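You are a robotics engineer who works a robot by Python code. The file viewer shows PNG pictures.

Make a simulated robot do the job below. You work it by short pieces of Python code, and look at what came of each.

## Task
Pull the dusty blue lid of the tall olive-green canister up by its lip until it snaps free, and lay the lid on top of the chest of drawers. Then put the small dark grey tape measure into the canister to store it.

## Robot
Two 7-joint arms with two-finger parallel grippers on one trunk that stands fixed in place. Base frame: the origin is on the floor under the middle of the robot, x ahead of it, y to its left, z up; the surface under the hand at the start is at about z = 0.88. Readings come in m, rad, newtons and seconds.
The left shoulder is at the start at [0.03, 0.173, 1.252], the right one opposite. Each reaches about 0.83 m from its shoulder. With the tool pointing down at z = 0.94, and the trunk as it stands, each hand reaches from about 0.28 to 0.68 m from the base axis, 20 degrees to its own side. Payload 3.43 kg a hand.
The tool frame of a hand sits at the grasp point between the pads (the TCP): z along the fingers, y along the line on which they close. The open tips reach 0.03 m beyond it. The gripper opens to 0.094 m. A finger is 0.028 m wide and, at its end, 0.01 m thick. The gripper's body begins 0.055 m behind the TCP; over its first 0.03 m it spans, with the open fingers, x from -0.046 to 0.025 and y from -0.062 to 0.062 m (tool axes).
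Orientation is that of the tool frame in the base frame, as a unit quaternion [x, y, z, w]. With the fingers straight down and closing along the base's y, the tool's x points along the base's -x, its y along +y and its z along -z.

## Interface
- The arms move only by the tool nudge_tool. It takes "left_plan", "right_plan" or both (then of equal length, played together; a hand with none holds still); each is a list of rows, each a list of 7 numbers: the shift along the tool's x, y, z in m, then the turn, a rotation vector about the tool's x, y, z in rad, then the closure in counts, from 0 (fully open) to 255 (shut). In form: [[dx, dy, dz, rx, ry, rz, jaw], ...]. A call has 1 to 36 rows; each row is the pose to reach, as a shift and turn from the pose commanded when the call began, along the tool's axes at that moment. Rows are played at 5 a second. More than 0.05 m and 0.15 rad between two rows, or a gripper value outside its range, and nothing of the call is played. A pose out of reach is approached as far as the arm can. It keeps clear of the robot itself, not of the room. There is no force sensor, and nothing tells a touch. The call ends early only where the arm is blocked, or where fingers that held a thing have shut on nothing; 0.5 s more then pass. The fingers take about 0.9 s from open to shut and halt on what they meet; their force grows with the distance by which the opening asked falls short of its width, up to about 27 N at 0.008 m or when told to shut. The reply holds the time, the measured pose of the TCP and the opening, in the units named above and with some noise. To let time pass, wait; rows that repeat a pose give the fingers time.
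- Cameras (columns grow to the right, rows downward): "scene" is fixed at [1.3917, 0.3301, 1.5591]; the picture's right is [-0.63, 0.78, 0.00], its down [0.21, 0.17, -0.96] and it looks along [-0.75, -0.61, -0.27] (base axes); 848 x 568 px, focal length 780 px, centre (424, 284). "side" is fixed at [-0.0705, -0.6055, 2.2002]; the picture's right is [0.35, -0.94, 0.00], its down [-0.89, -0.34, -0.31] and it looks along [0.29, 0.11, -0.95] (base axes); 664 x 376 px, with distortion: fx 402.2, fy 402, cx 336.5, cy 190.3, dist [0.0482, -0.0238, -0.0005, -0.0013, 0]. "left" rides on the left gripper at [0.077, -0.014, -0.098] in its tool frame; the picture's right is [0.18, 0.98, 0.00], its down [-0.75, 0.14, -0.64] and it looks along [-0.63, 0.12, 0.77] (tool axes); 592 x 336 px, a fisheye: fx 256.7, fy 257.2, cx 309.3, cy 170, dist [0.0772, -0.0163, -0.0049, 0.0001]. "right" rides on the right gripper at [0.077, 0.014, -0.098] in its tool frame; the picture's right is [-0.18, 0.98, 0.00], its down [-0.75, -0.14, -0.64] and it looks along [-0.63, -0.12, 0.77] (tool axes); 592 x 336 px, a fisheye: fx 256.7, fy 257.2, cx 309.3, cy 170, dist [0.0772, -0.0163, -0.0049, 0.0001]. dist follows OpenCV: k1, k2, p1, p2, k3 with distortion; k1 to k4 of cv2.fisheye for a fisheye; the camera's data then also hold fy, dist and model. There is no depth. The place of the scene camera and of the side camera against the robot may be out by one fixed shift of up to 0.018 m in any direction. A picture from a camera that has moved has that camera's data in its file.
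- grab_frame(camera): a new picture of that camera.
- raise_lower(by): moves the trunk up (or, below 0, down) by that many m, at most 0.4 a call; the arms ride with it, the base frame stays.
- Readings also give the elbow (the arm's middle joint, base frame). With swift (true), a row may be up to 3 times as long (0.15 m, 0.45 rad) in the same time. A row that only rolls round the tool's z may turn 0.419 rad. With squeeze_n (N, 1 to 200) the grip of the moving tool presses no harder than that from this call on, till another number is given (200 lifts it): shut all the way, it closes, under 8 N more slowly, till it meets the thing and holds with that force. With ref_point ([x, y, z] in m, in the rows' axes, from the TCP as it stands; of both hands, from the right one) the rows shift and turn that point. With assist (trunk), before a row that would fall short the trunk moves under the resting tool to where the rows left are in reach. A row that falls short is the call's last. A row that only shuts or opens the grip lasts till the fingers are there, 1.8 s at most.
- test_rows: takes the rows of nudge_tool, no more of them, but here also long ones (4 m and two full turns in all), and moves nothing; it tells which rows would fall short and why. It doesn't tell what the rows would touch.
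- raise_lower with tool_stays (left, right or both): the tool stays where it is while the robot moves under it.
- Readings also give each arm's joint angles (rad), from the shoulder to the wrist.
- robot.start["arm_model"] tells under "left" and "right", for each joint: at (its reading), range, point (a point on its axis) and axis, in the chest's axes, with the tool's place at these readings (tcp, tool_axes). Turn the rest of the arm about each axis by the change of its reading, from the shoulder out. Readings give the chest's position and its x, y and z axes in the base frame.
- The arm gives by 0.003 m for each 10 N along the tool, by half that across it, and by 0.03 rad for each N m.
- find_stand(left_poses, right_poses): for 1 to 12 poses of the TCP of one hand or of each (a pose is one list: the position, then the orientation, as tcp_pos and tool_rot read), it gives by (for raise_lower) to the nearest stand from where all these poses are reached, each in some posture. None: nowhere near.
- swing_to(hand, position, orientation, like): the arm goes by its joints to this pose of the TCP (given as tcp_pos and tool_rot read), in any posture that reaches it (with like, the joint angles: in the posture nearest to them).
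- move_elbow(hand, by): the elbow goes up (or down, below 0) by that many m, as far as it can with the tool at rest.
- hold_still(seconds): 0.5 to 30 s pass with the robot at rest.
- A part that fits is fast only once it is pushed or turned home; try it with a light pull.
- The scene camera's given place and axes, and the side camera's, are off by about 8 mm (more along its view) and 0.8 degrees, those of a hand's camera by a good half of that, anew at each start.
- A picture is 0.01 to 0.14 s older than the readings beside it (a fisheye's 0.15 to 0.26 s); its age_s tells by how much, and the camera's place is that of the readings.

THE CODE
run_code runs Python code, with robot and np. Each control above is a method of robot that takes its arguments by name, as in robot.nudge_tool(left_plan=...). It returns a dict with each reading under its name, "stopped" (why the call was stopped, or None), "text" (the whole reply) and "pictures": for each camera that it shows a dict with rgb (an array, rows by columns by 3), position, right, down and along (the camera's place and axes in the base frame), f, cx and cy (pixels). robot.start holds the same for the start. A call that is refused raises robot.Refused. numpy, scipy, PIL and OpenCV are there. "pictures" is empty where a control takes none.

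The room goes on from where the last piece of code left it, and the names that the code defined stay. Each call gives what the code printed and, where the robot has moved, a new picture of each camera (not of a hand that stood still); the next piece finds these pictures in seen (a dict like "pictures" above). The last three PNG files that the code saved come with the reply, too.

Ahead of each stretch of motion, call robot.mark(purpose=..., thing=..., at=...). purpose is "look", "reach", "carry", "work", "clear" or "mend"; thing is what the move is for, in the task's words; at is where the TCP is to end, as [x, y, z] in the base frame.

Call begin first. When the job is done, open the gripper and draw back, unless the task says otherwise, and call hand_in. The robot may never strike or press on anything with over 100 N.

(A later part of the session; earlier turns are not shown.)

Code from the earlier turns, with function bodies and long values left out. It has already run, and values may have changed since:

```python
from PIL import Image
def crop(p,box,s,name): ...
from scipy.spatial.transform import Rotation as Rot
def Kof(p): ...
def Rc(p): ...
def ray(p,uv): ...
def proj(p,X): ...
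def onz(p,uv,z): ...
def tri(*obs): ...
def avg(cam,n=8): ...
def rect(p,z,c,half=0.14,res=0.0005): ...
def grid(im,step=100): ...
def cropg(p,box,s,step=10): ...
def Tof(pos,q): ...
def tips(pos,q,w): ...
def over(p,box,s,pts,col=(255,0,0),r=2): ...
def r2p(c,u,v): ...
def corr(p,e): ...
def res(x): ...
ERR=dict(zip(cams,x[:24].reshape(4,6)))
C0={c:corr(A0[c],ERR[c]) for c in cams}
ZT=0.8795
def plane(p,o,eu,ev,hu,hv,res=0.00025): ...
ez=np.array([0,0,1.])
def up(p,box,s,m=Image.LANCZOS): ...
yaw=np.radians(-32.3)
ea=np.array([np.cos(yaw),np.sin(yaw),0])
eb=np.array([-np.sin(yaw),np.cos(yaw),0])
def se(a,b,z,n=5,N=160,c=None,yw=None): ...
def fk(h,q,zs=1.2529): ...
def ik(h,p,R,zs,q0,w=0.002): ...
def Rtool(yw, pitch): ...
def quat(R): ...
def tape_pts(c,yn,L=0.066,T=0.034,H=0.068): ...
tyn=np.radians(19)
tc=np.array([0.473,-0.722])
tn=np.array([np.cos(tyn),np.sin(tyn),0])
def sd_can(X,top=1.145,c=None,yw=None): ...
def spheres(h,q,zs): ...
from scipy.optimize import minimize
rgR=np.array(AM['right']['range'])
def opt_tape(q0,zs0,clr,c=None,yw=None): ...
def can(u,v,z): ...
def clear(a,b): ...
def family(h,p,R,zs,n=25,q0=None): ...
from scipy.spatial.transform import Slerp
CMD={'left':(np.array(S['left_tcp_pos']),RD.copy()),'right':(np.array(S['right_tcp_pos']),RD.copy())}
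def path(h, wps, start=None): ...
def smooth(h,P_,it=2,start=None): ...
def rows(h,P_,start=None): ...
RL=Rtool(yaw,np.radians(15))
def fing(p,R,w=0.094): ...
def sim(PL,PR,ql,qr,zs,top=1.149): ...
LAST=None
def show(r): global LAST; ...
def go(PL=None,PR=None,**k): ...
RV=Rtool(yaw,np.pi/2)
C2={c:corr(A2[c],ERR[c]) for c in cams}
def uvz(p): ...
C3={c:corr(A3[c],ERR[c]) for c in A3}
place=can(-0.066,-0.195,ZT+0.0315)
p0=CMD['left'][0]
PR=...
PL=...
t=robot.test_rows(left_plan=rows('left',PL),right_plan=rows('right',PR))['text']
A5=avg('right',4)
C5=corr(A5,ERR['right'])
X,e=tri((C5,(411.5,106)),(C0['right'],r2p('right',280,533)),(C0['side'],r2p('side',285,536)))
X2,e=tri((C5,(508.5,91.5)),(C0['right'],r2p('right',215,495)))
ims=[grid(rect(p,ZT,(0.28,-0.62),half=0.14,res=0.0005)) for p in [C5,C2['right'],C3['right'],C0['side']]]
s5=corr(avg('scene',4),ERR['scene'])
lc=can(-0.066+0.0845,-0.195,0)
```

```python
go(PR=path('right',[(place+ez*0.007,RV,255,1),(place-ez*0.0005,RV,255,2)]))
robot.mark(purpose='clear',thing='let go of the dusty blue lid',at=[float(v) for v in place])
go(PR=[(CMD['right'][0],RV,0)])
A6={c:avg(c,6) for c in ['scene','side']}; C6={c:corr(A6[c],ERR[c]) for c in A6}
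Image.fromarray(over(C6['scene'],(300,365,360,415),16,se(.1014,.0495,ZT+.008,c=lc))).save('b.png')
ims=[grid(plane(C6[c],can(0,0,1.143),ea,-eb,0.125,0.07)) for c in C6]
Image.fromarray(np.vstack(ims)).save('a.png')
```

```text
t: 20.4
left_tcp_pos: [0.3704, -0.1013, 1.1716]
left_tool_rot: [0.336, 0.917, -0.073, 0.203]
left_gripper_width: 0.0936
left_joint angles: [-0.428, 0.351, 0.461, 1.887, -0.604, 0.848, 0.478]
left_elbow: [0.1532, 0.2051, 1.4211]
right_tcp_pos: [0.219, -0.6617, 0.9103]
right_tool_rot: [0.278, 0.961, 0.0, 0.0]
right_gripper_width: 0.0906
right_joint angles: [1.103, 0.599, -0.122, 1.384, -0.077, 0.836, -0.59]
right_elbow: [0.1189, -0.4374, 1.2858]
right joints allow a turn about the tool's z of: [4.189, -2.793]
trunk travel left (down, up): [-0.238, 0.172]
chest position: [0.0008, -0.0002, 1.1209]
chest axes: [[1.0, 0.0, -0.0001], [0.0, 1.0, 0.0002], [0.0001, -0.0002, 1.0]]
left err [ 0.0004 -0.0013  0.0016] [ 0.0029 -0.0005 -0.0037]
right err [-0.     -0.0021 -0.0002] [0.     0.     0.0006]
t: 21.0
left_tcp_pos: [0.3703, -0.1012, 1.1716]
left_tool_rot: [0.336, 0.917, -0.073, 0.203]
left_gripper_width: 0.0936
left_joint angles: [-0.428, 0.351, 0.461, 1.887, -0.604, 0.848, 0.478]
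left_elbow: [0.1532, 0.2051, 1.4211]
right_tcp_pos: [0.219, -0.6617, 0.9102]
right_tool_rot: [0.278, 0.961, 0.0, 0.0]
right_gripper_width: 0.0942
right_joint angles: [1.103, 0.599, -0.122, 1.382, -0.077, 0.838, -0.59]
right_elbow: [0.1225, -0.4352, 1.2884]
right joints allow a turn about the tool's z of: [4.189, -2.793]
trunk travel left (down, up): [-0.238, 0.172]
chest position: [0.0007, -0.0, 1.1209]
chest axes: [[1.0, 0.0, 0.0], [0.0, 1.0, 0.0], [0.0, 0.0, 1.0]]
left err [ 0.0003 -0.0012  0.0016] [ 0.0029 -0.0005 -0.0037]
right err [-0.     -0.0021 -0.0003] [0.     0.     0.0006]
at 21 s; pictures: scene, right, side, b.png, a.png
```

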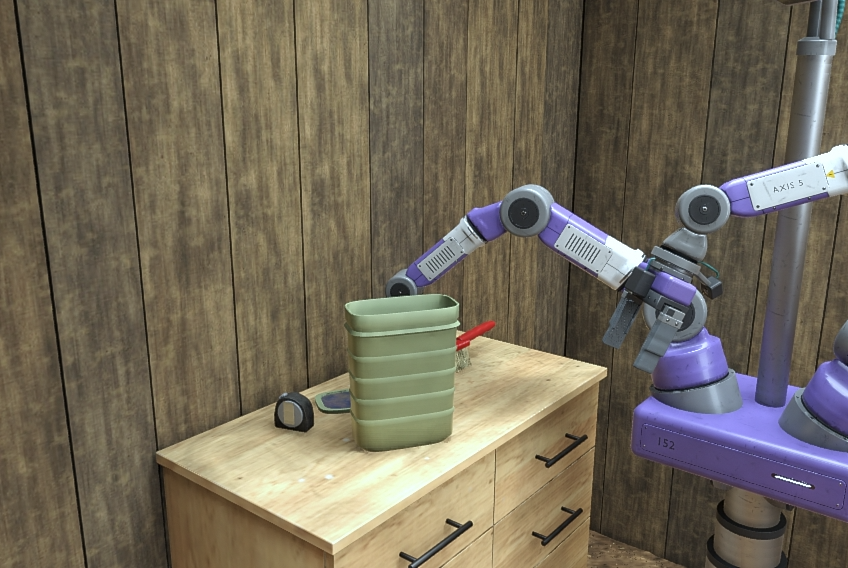

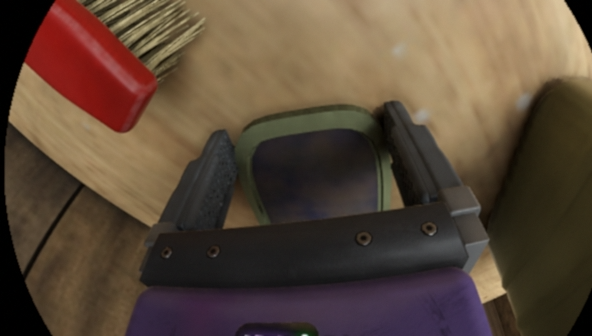

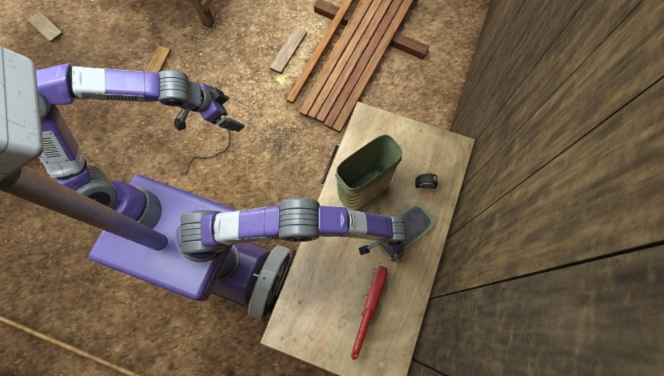

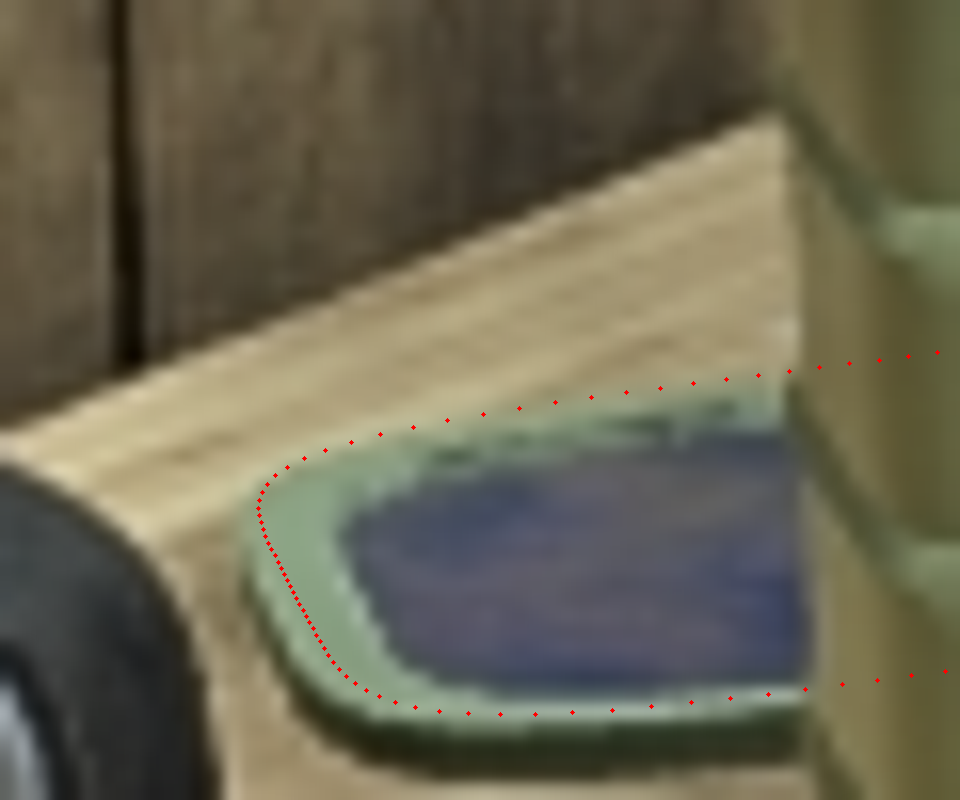

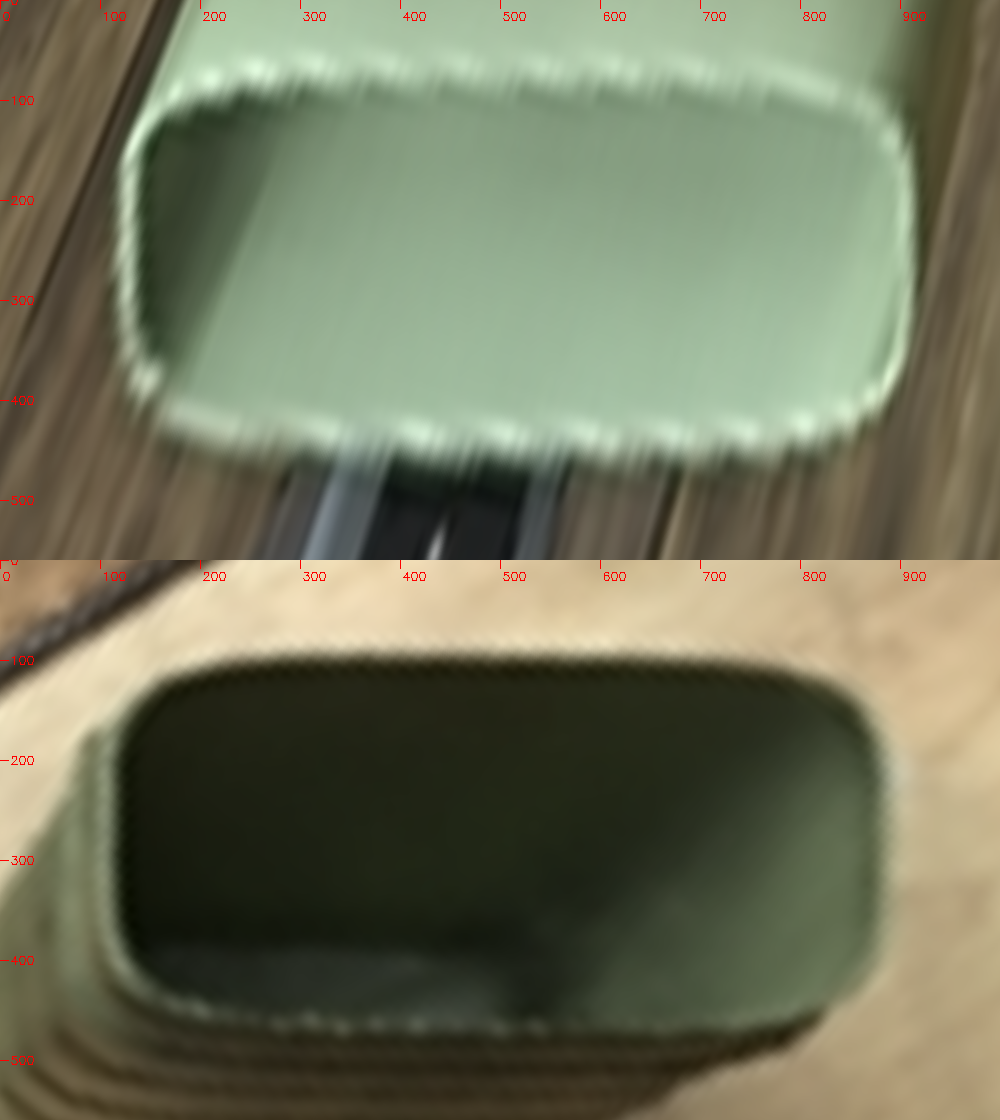

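```python
tm=np.array([np.sin(tyn),-np.cos(tyn),0])
def opt_tape2(q0,zs0,mis,zsb=None,q4min=0.55):
    G=np.r_[tc,ZT+.050]
    def ev(x): return spheres('right',x[:7],x[7])
    def ineq(x):
        s,p,R,J=ev(x)
        return np.r_[(sd_can(s[:,:3],1.142)-s[:,3]-x[8])*10,abs(R[:,1]@tn)-np.cos(np.radians(mis))]
    def eq(x):
        s,p,R,J=ev(x); return 10*(p+R[:,2]*0.016-G)
    b=[(a+.15,c_-.15) for a,c_ in rgR]+[zsb or (0.9,1.29),(-1,1)]; b[3]=(q4min,2.5)
    r=minimize(lambda x:-x[8]*10,np.r_[q0,zs0,0],bounds=b,constraints=[{'type':'ineq','fun':ineq},{'type':'eq','fun':eq}],method='SLSQP',options={'maxiter':80})
    s,p,R,J=ev(r.x)
    print(mis,r.success,r.x.round(3),'z',R[:,2].round(2),'y',R[:,1].round(2),'z.n,z.m',round(R[:,2]@tn,2),round(R[:,2]@tm,2),J[3].round(3),uvz(J[5]).round(3),np.argmin(sd_can(s[:,:3],1.142)-s[:,3]))
    return r.x,p,R
qa=np.array([1.2,1.16,1.18,0.6,-1.19,1.06,-2.64])
SOL={}
for mis in (15,20,25):
    for zsb in ((1.121,1.121),(1.25,1.25)):
        SOL[mis,zsb[0]]=opt_tape2(qa,zsb[0],mis,zsb)
qnow=np.array(LAST['right_joint angles'])
print(fk('right',qnow,1.121)[0],LAST['right_tcp_pos'])
for k,(x,p,R) in SOL.items():
    o=[]
    for q3 in (-0.2,0.2,0.6,1.0,1.4):
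        q0=x[:7].copy(); q0[4]+=q0[2]-q3; q0[2]=q3
        q,e=ik('right',p,R,k[1],q0); s=spheres('right',q,k[1])[0]; o.append((round(q[2],1),round((sd_can(s[:,:3],1.142)-s[:,3]).min(),3)))
    print(k,np.array(o).tolist())
```

```text
15 True [ 1.179  1.232  1.44   0.551 -1.534  1.143 -2.607  1.121  0.006] z [ 0.36 -0.24 -0.9 ] y [-0.88 -0.4  -0.24] z.n,z.m 0.26 0.34 [ 0.179 -0.461  1.125] [ 0.088 -0.11   1.129] 3
15 True [ 1.176  1.362  1.067  0.55  -1.322  0.784 -2.602  1.25  -0.004] z [ 0.38 -0.29 -0.88] y [-0.88 -0.42 -0.24] z.n,z.m 0.26 0.4 [ 0.181 -0.456  1.2  ] [ 0.077 -0.101  1.124] 4
20 True [ 1.236  1.234  1.461  0.599 -1.451  1.097 -2.65   1.121  0.021] z [ 0.43 -0.2  -0.88] y [-0.85 -0.42 -0.32] z.n,z.m 0.34 0.33 [ 0.164 -0.469  1.123] [ 0.079 -0.126  1.124] 5
20 True [ 1.214  1.375  1.12   0.55  -1.23   0.76  -2.721  1.25   0.014] z [ 0.45 -0.25 -0.86] y [-0.84 -0.44 -0.31] z.n,z.m 0.34 0.38 [ 0.171 -0.46   1.196] [ 0.069 -0.119  1.119] 4
25 True [ 1.294  1.239  1.471  0.652 -1.363  1.04  -2.697  1.121  0.036] z [ 0.5  -0.17 -0.85] y [-0.81 -0.44 -0.4 ] z.n,z.m 0.42 0.32 [ 0.148 -0.476  1.119] [ 0.068 -0.141  1.117] 5
25 True [ 1.261  1.361  1.076  0.604 -1.064  0.678 -2.828  1.25   0.027] z [ 0.52 -0.22 -0.82] y [-0.8  -0.46 -0.38] z.n,z.m 0.42 0.38 [ 0.157 -0.467  1.197] [ 0.058 -0.132  1.111] 5
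[ 0.2191 -0.6616  0.9098] [0.219, -0.6617, 0.9102]
(15, 1.121) [[-0.1, -0.01], [0.3, -0.007], [0.7, -0.003], [1.0, 0.001], [1.4, 0.006]]
(15, 1.25) [[0.0, -0.004], [0.3, -0.004], [0.7, -0.004], [1.0, -0.004], [1.4, -0.004]]
(20, 1.121) [[0.1, -0.0], [0.3, 0.004], [0.7, 0.011], [1.0, 0.017], [1.4, 0.021]]
(20, 1.25) [[0.3, 0.01], [0.4, 0.011], [0.7, 0.014], [1.0, 0.014], [1.4, 0.013]]
(25, 1.121) [[0.4, 0.017], [0.4, 0.017], [0.7, 0.024], [1.1, 0.032], [1.4, 0.036]]
(25, 1.25) [[0.6, 0.026], [0.6, 0.026], [0.7, 0.026], [1.0, 0.027], [1.4, 0.027]]
at 21 s; pictures: none, as the robot has not moved
```

```python
def Rtape(zn,zm):
    z=zn*tn+zm*tm-np.sqrt(1-zn**2-zm**2)*ez; y=np.cross(tn,z); y/=np.linalg.norm(y)
    if y@tm>0: y=-y
    return np.array([np.cross(y,z),y,z]).T
Tc=np.r_[tc,ZT+0.0335]
for zn in (0.42,0.48,0.54):
    for zm in (0.28,0.31,0.34):
        R=Rtape(zn,zm); p=Tc-R[:,2]*0.028
        q,e=ik('right',p,R,1.121,qnow); s=spheres('right',q,1.121)[0]; d=sd_can(s[:,:3],1.142)-s[:,3]
        print(zn,zm,round(e,4),q.round(2),round(d.min(),3),d.argmin(),'tip low',round(fing(p,R)[:,2].min()-ZT,4))
RT=Rtape(0.48,0.30); pT=Tc-RT[:,2]*0.028; pre=pT-RT[:,2]*0.05
p0=CMD['right'][0]
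PR=smooth('right',path('right',[(p0+ez*0.025-ea*0.004,RV,0,2),((p0+pre)/2+ez*0.035,Slerp([0,1],Rot.from_matrix([RV,RT]))(0.55).as_matrix(),0,5),(pre,RT,0,5)]),1)
P2=PR+path('right',[(pT,RT,0,3)],PR[-1][:2])
sim(None,P2,np.array(LAST['left_joint angles']),qnow,1.121,1.142)
print(robot.test_rows(right_plan=rows('right',P2))['text'])
```

```text
0.42 0.28 0.0001 [ 1.05  1.02  0.23  0.58 -0.02  0.88 -1.48] 0.01 3 tip low 0.0086
0.42 0.31 0.0001 [ 1.07  0.97  0.27  0.69 -0.05  0.79 -1.48] 0.016 5 tip low 0.0068
0.42 0.34 0.0 [ 1.08  0.94  0.29  0.78 -0.09  0.71 -1.47] 0.017 5 tip low 0.005
0.48 0.28 0.0001 [ 1.1   1.    0.31  0.63  0.01  0.84 -1.55] 0.022 3 tip low 0.0073
0.48 0.31 0.0001 [ 1.12  0.97  0.35  0.73 -0.02  0.75 -1.55] 0.026 5 tip low 0.0054
0.48 0.34 0.0 [ 1.15  0.94  0.38  0.81 -0.06  0.67 -1.55] 0.028 15 tip low 0.0036
0.54 0.28 0.0001 [ 1.15  1.    0.39  0.67  0.04  0.8  -1.63] 0.034 3 tip low 0.0058
0.54 0.31 0.0 [ 1.18  0.97  0.43  0.76  0.01  0.72 -1.64] 0.033 15 tip low 0.0039
0.54 0.34 0.0 [ 1.21  0.95  0.48  0.84 -0.03  0.64 -1.64] 0.031 15 tip low 0.002
0 R 0.0 0.079 arms 0.218 can 0.315 0.081 [ 1.1   0.56 -0.12  1.4  -0.08  0.85 -0.58]
1 R 0.0 0.077 arms 0.218 can 0.315 0.079 [ 1.09  0.55 -0.13  1.39 -0.08  0.88 -0.58]
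2 R 0.0 0.071 arms 0.218 can 0.315 0.072 [ 1.1   0.53 -0.08  1.4  -0.08  0.84 -0.67]
3 R 0.0 0.063 arms 0.218 can 0.315 0.065 [ 1.1   0.52 -0.04  1.38 -0.07  0.8  -0.76]
4 R 0.0 0.057 arms 0.218 can 0.315 0.059 [ 1.12  0.52  0.01  1.36 -0.06  0.77 -0.86]
5 R 0.0 0.052 arms 0.218 can 0.315 0.054 [ 1.14  0.53  0.07  1.33 -0.05  0.74 -0.96]
6 R 0.0 0.047 arms 0.218 can 0.315 0.05 [ 1.16  0.55  0.12  1.29 -0.03  0.72 -1.08]
7 R 0.0 0.042 arms 0.218 can 0.315 0.046 [ 1.17  0.58  0.17  1.24 -0.02  0.71 -1.16]
8 R 0.0 0.037 arms 0.218 can 0.315 0.042 [ 1.18  0.63  0.23  1.18 -0.02  0.7  -1.26]
9 R 0.0 0.033 arms 0.218 can 0.315 0.04 [ 1.19  0.68  0.28  1.11 -0.01  0.7  -1.35]
10 R 0.0 0.03 arms 0.218 can 0.315 0.037 [ 1.2   0.74  0.33  1.02 -0.01  0.71 -1.45]
11 R 0.0 0.031 arms 0.218 can 0.315 0.036 [ 1.19  0.81  0.38  0.91 -0.    0.74 -1.55]
12 R 0.0 0.032 arms 0.218 can 0.315 0.033 [ 1.17  0.86  0.37  0.85 -0.01  0.75 -1.55]
13 R 0.0 0.031 arms 0.218 can 0.315 0.031 [ 1.15  0.92  0.36  0.78 -0.02  0.76 -1.55]
14 R 0.0 0.031 arms 0.218 can 0.315 0.026 [ 1.12  0.98  0.35  0.7  -0.03  0.78 -1.54]
every row is in reach
at 21 s; pictures: scene, side
```

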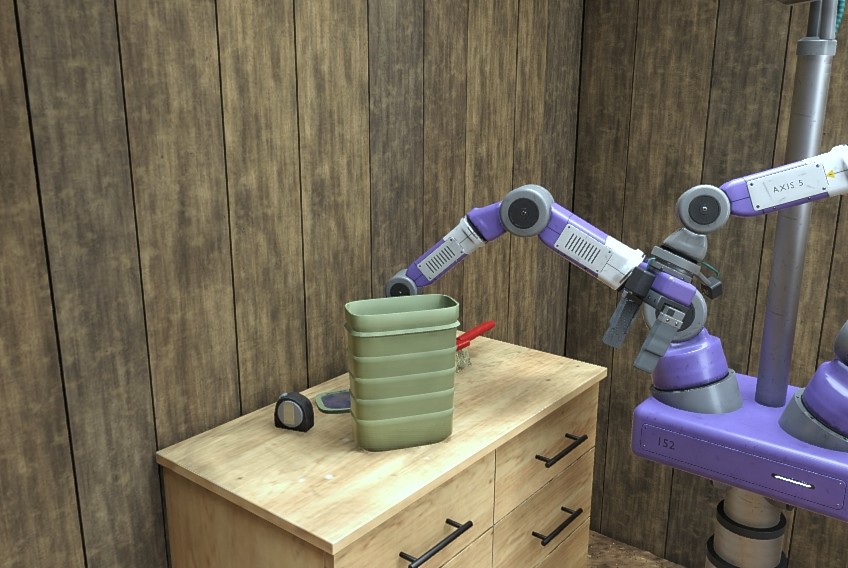

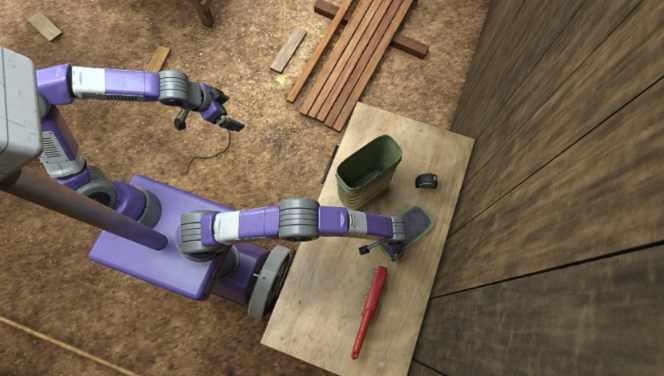

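```python
robot.mark(purpose='reach',thing='small dark grey tape measure',at=[float(v) for v in pT])
go(PR=PR)
A7={c:avg(c,6) for c in ['scene','right','side']}; C7={c:corr(A7[c],ERR[c]) for c in A7}
pts=tape_pts(tc,tyn,0.067,0.028,0.067)
Image.fromarray(over(C7['right'],(200,20,440,220),5,pts)[::-1,::-1]).save('a.png')
Rm=Rot.from_quat(LAST['right_tool_rot']).as_matrix()
Image.fromarray(over(C7['scene'],(255,330,375,445),9,np.vstack([pts,tips(LAST['right_tcp_pos'],LAST['right_tool_rot'],0.094)]))).save('b.png')
qn=np.array(LAST['right_joint angles']); s=spheres('right',qn,1.121)[0]; print((sd_can(s[:,:3],1.142)-s[:,3]).round(3))
```

```text
t: 23.9
left_tcp_pos: [0.3703, -0.1013, 1.1717]
left_tool_rot: [0.336, 0.917, -0.073, 0.203]
left_gripper_width: 0.0936
left_joint angles: [-0.428, 0.351, 0.461, 1.887, -0.604, 0.848, 0.478]
left_elbow: [0.1532, 0.2051, 1.4211]
right_tcp_pos: [0.4309, -0.7144, 0.9787]
right_tool_rot: [-0.201, 0.934, -0.125, 0.268]
right_gripper_width: 0.0942
right_joint angles: [1.183, 0.82, 0.365, 0.887, 0.003, 0.763, -1.56]
right_elbow: [0.1389, -0.4601, 1.223]
right joints allow a turn about the tool's z of: [4.887, -1.745]
trunk travel left (down, up): [-0.238, 0.172]
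chest position: [0.0007, -0.0001, 1.1209]
chest axes: [[1.0, 0.0, 0.0], [0.0, 1.0, 0.0001], [0.0, -0.0001, 1.0]]
left err [ 0.0003 -0.0013  0.0017] [ 0.0029 -0.0005 -0.0037]
right err [ 0.0009 -0.0023  0.0014] [0.0005 0.0013 0.0023]
[0.335 0.268 0.107 0.072 0.062 0.059 0.058 0.065 0.234 0.204 0.177 0.11
 0.108 0.07  0.072 0.037 0.043 0.123 0.123 0.086 0.09  0.056 0.062 0.054
 0.055 0.134 0.127 0.063 0.069]
at 24 s; pictures: scene, right, side, a.png, b.png
```

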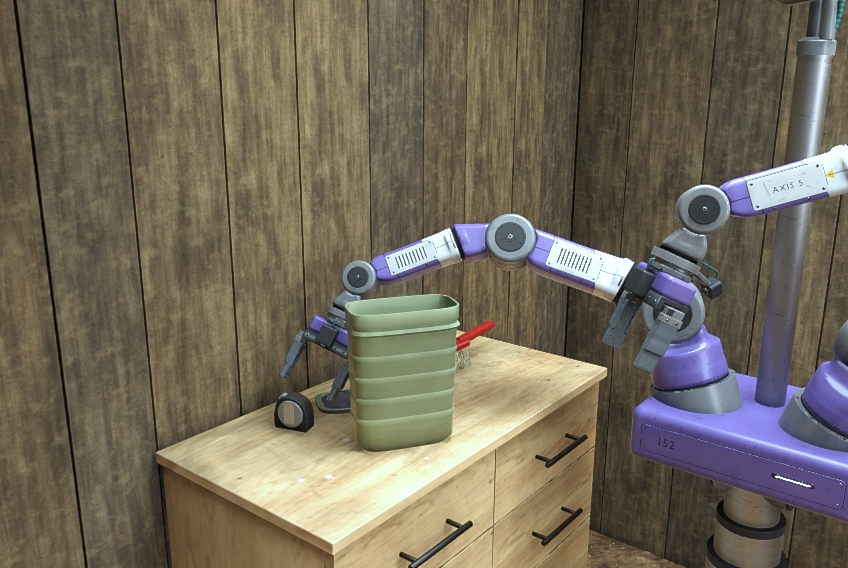

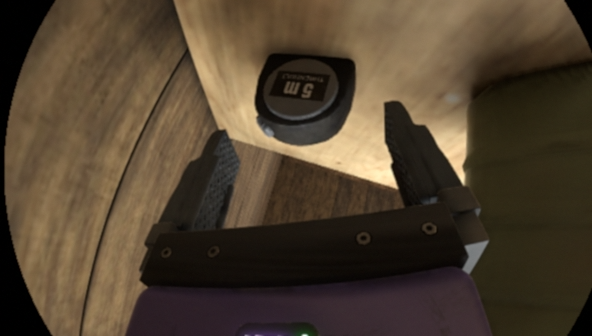

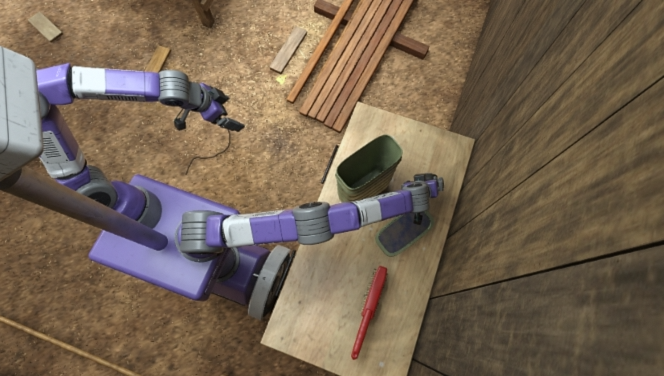

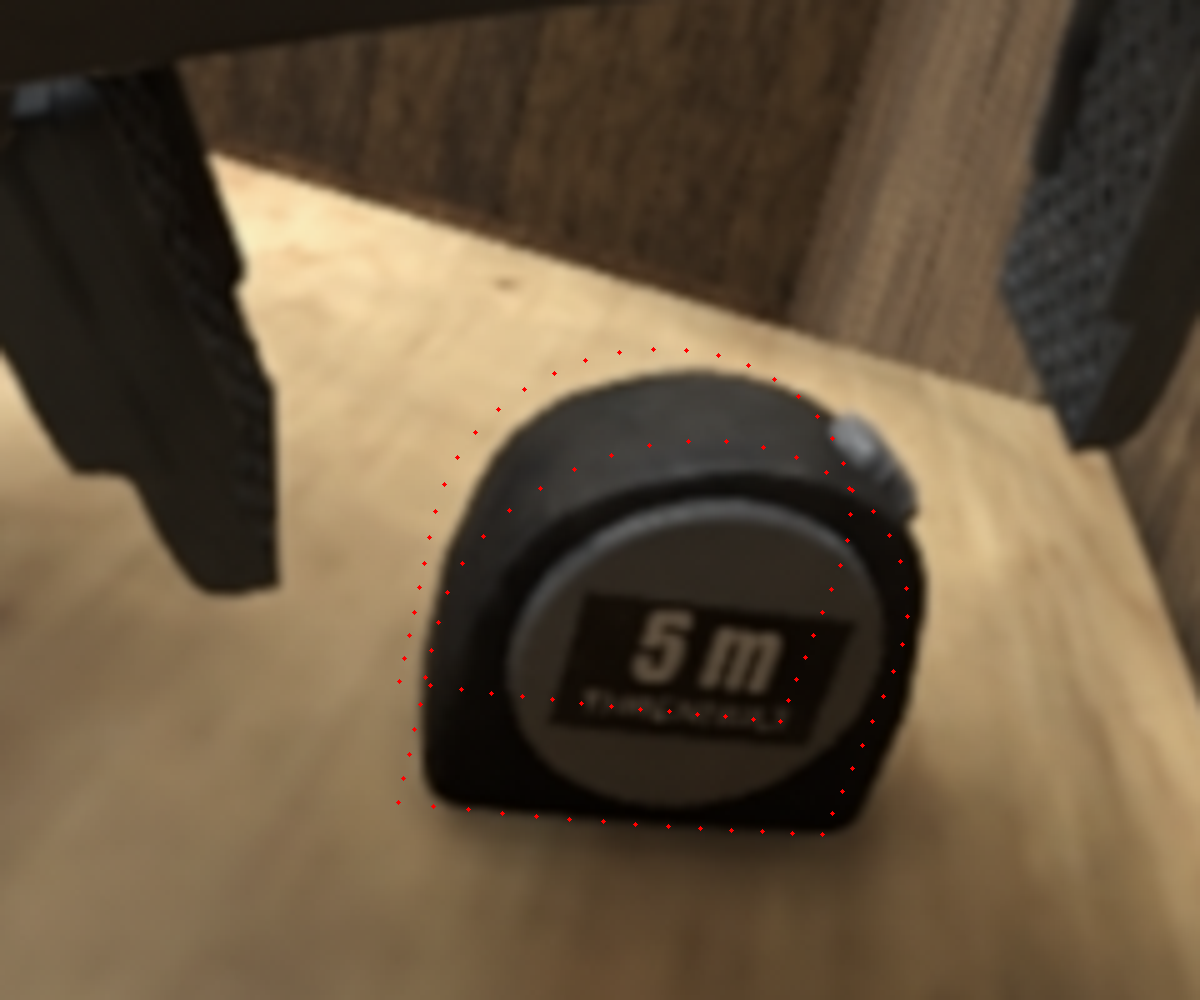

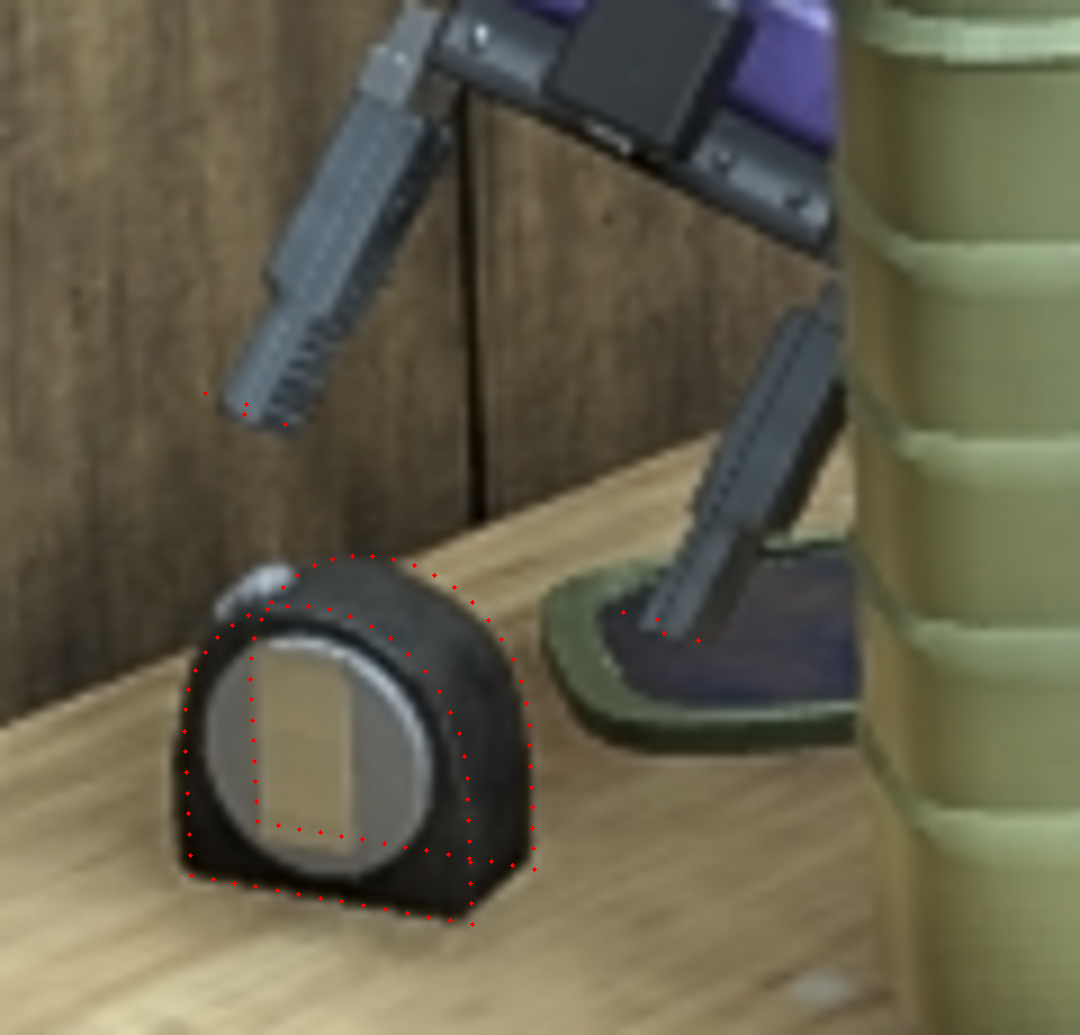

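```python
pG=pT-tm*0.001-ez*0.0005
go(PR=path('right',[(pG-RT[:,2]*0.008,RT,0,3),(pG,RT,0,1)])+[(pG,RT,255)])
A8={c:avg(c,4) for c in ['scene','right']}; C8={c:corr(A8[c],ERR[c]) for c in A8}
Image.fromarray(up(A8['right'],(200,20,440,220),5)[::-1,::-1]).save('a.png')
Image.fromarray(up(A8['scene'],(255,330,375,445),9)).save('b.png')
```

```text
t: 26.2
left_tcp_pos: [0.3702, -0.101, 1.1717]
left_tool_rot: [0.336, 0.917, -0.073, 0.203]
left_gripper_width: 0.0936
left_joint angles: [-0.428, 0.351, 0.461, 1.887, -0.604, 0.848, 0.478]
left_elbow: [0.1532, 0.2051, 1.4211]
right_tcp_pos: [0.457, -0.7192, 0.9381]
right_tool_rot: [-0.2, 0.934, -0.125, 0.268]
right_gripper_width: 0.074
right_joint angles: [1.115, 0.986, 0.34, 0.684, -0.019, 0.791, -1.55]
right_elbow: [0.1686, -0.4603, 1.176]
right joints allow a turn about the tool's z of: [4.887, -1.571]
trunk travel left (down, up): [-0.238, 0.172]
chest position: [0.0006, 0.0001, 1.121]
chest axes: [[1.0, 0.0, 0.0001], [0.0, 1.0, -0.0001], [-0.0001, 0.0001, 1.0]]
left err [ 0.0002 -0.001   0.0017] [ 0.0029 -0.0005 -0.0037]
right err [-0.0002 -0.0017  0.0025] [0.001  0.001  0.0004]
at 26 s; pictures: scene, right, side, a.png, b.png
```

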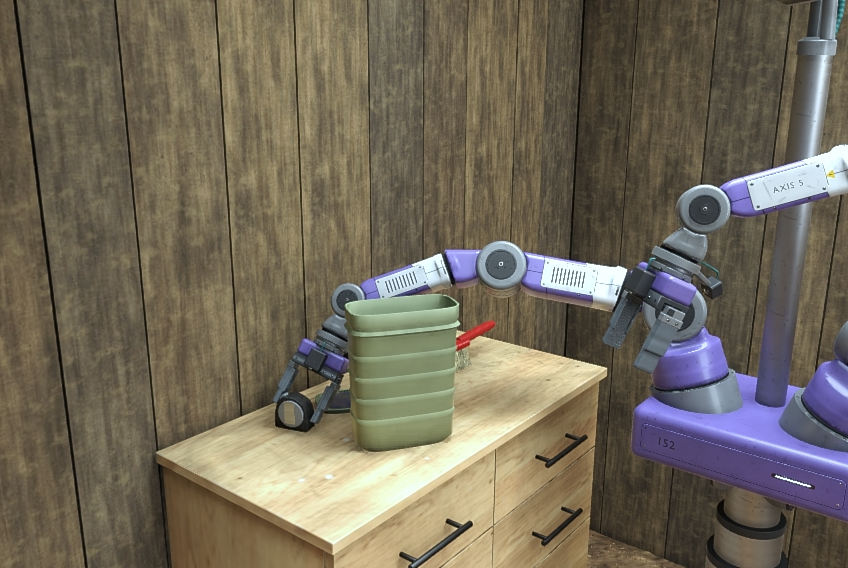

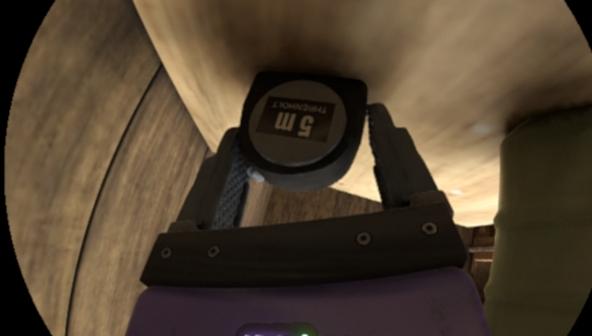

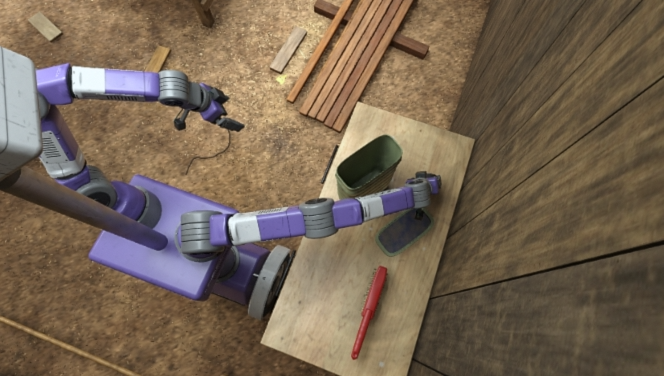

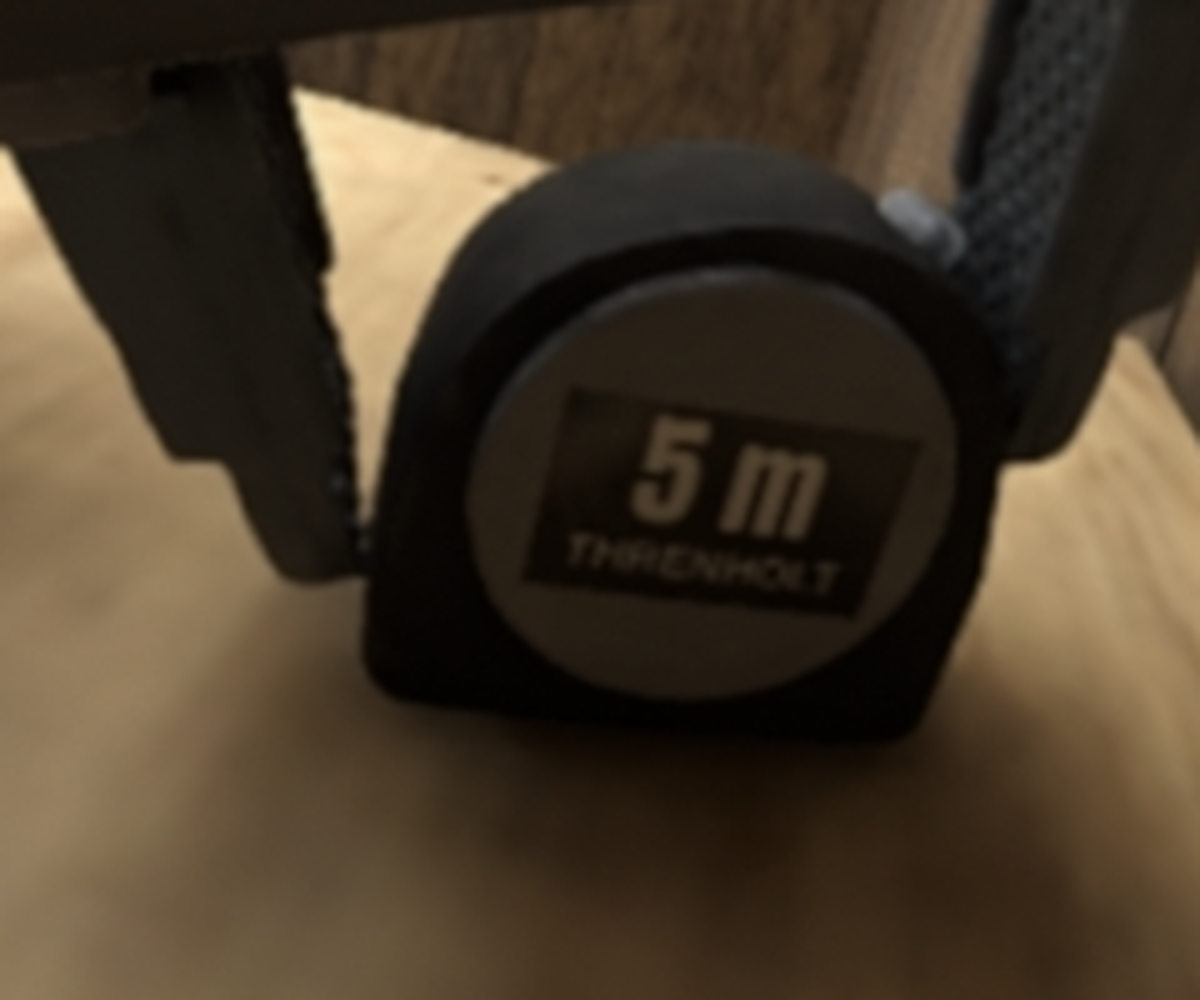

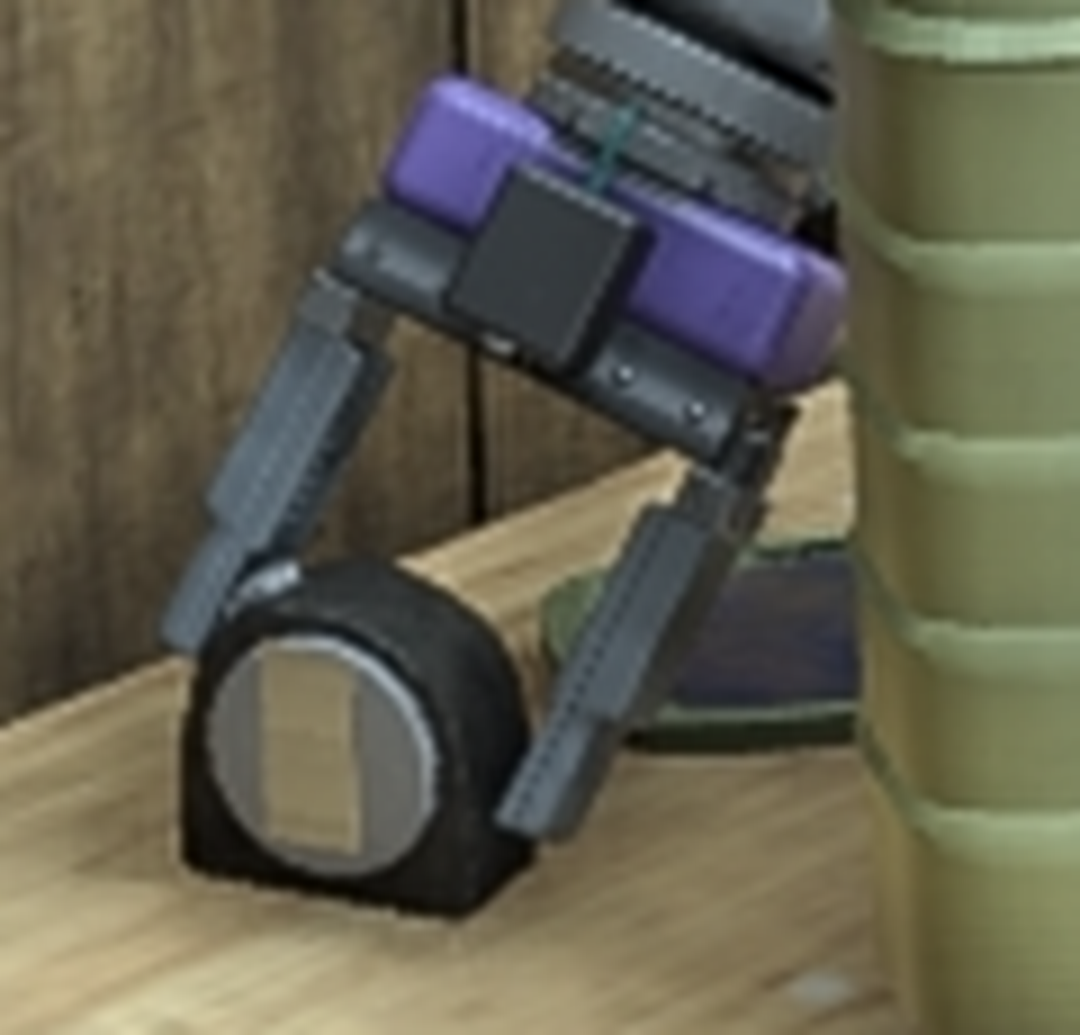

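```python
RI=Rtool(yaw+np.pi/2,np.pi/2); pIn=can(0.0,-0.009,1.07)
robot.mark(purpose='carry',thing='small dark grey tape measure into the canister',at=[float(v) for v in pIn])
go(PR=path('right',[(pG+ez*0.008-ea*0.001,RT,255,1),(pG+ez*0.035-ea*0.008,RT,255,2)]))
A9={c:avg(c,2) for c in ['scene','right']}; C9={c:corr(A9[c],ERR[c]) for c in A9}
Image.fromarray(up(A9['right'],(200,20,440,220),5)[::-1,::-1]).save('a.png')
Image.fromarray(up(A9['scene'],(255,330,375,445),9)).save('b.png')
sl=Slerp([0,1],Rot.from_matrix([RT,RI]))
PR=smooth('right',path('right',[(can(0.10,-0.135,1.11),sl(0.15).as_matrix(),255,5),(can(0.03,-0.125,1.24),sl(0.6).as_matrix(),255,5),(can(0.0,-0.009,1.245),RI,255,4),(can(0.0,-0.009,1.22),RI,255,2)]),1)
P2=PR+path('right',[(pIn,RI,255,5)],PR[-1][:2])
sim(None,P2,np.array(LAST['left_joint angles']),np.array(LAST['right_joint angles']),1.121,1.142)
TP=(tape_pts(tc+tm[:2]*0.001,tyn,0.07,0.032,0.067)-np.array([0.457,-0.7192,0.9381]))@RT
print(TP.min(0),TP.max(0)); print([round(float(sd_can(a[0]+TP@a[1].T,1.142).min()),3) for a in PR])
print(robot.test_rows(right_plan=rows('right',P2))['text'])
```

```text
t: 27.4
left_tcp_pos: [0.3705, -0.1015, 1.1716]
left_tool_rot: [0.336, 0.917, -0.073, 0.203]
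left_gripper_width: 0.0936
left_joint angles: [-0.428, 0.351, 0.461, 1.887, -0.604, 0.848, 0.478]
left_elbow: [0.1532, 0.2051, 1.4211]
right_tcp_pos: [0.4491, -0.715, 0.9722]
right_tool_rot: [-0.199, 0.934, -0.126, 0.268]
right_gripper_width: 0.0709
right_joint angles: [1.131, 0.88, 0.344, 0.785, -0.014, 0.789, -1.531]
right_elbow: [0.1563, -0.459, 1.2133]
right joints allow a turn about the tool's z of: [4.887, -1.745]
trunk travel left (down, up): [-0.238, 0.172]
chest position: [0.0009, -0.0003, 1.1209]
chest axes: [[1.0, 0.0, -0.0001], [0.0, 1.0, 0.0003], [0.0001, -0.0003, 1.0]]
left err [ 0.0005 -0.0015  0.0016] [ 0.0029 -0.0005 -0.0037]
right err [-0.0014 -0.0018  0.0016] [-0.0003  0.0004 -0.002 ]
0 R 0.0 0.028 arms 0.218 can 0.315 0.03 [ 1.14  0.8   0.34  0.84 -0.02  0.82 -1.53]
1 R 0.0 0.027 arms 0.218 can 0.315 0.034 [ 1.15  0.74  0.35  0.87 -0.02  0.87 -1.53]
2 R 0.0 0.03 arms 0.218 can 0.315 0.039 [ 1.16  0.68  0.35  0.88 -0.02  0.94 -1.53]
3 R 0.0 0.034 arms 0.218 can 0.315 0.043 [ 1.17  0.63  0.35  0.87 -0.02  1.01 -1.54]
4 R 0.0 0.037 arms 0.218 can 0.315 0.048 [ 1.18  0.58  0.35  0.86 -0.02  1.08 -1.54]
5 R 0.0 0.039 arms 0.218 can 0.315 0.061 [ 1.15  0.56  0.34  0.8  -0.06  1.2  -1.56]
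6 R 0.0 0.04 arms 0.218 can 0.315 0.08 [ 1.13  0.54  0.33  0.73 -0.09  1.33 -1.59]
7 R 0.0 0.041 arms 0.218 can 0.315 0.103 [ 1.09  0.54  0.32  0.63 -0.14  1.47 -1.62]
8 R 0.0 0.054 arms 0.218 can 0.315 0.128 [ 1.04  0.57  0.3   0.48 -0.18  1.64 -1.66]
9 R 0.0 0.066 arms 0.218 can 0.315 0.145 [ 0.97  0.6   0.28  0.34 -0.24  1.78 -1.7 ]
10 R 0.0 0.066 arms 0.218 can 0.315 0.149 [ 0.93  0.52  0.27  0.48 -0.27  1.77 -1.7 ]
11 R 0.0 0.066 arms 0.217 can 0.315 0.149 [ 0.87  0.45  0.27  0.63 -0.32  1.75 -1.67]
12 R 0.0 0.069 arms 0.215 can 0.315 0.152 [ 0.81  0.41  0.27  0.73 -0.37  1.76 -1.65]
13 R 0.0 0.07 arms 0.213 can 0.315 0.153 [ 0.75  0.4   0.27  0.78 -0.42  1.78 -1.64]
14 R 0.0 0.06 arms 0.214 can 0.315 0.144 [ 0.75  0.37  0.28  0.87 -0.41  1.73 -1.61]
15 R 0.0 0.048 arms 0.215 can 0.315 0.131 [ 0.77  0.36  0.27  0.93 -0.4   1.68 -1.61]
16 R 0.0 0.018 arms 0.216 can 0.315 0.101 [ 0.8   0.34  0.27  1.06 -0.38  1.56 -1.6 ]
17 R 0.0 -0.012 arms 0.217 can 0.315 0.071 [ 0.82  0.33  0.26  1.16 -0.38  1.46 -1.59]
18 R 0.0 -0.042 arms 0.218 can 0.315 0.041 [ 0.84  0.34  0.26  1.25 -0.38  1.37 -1.58]
19 R 0.0 -0.046 arms 0.218 can 0.315 0.011 [ 0.86  0.36  0.25  1.32 -0.38  1.28 -1.57]
20 R 0.0 -0.046 arms 0.218 can 0.315 -0.019 [ 0.87  0.38  0.24  1.38 -0.39  1.2  -1.56]
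[-0.0299 -0.0342 -0.007 ] [0.0352 0.0446 0.076 ]
[0.061, 0.055, 0.05, 0.048, 0.046, 0.045, 0.044, 0.047, 0.052, 0.056, 0.048, 0.034, 0.027, 0.024, 0.015, 0.002]
every row is in reach
at 27 s; pictures: scene, right, side, a.png, b.png
```

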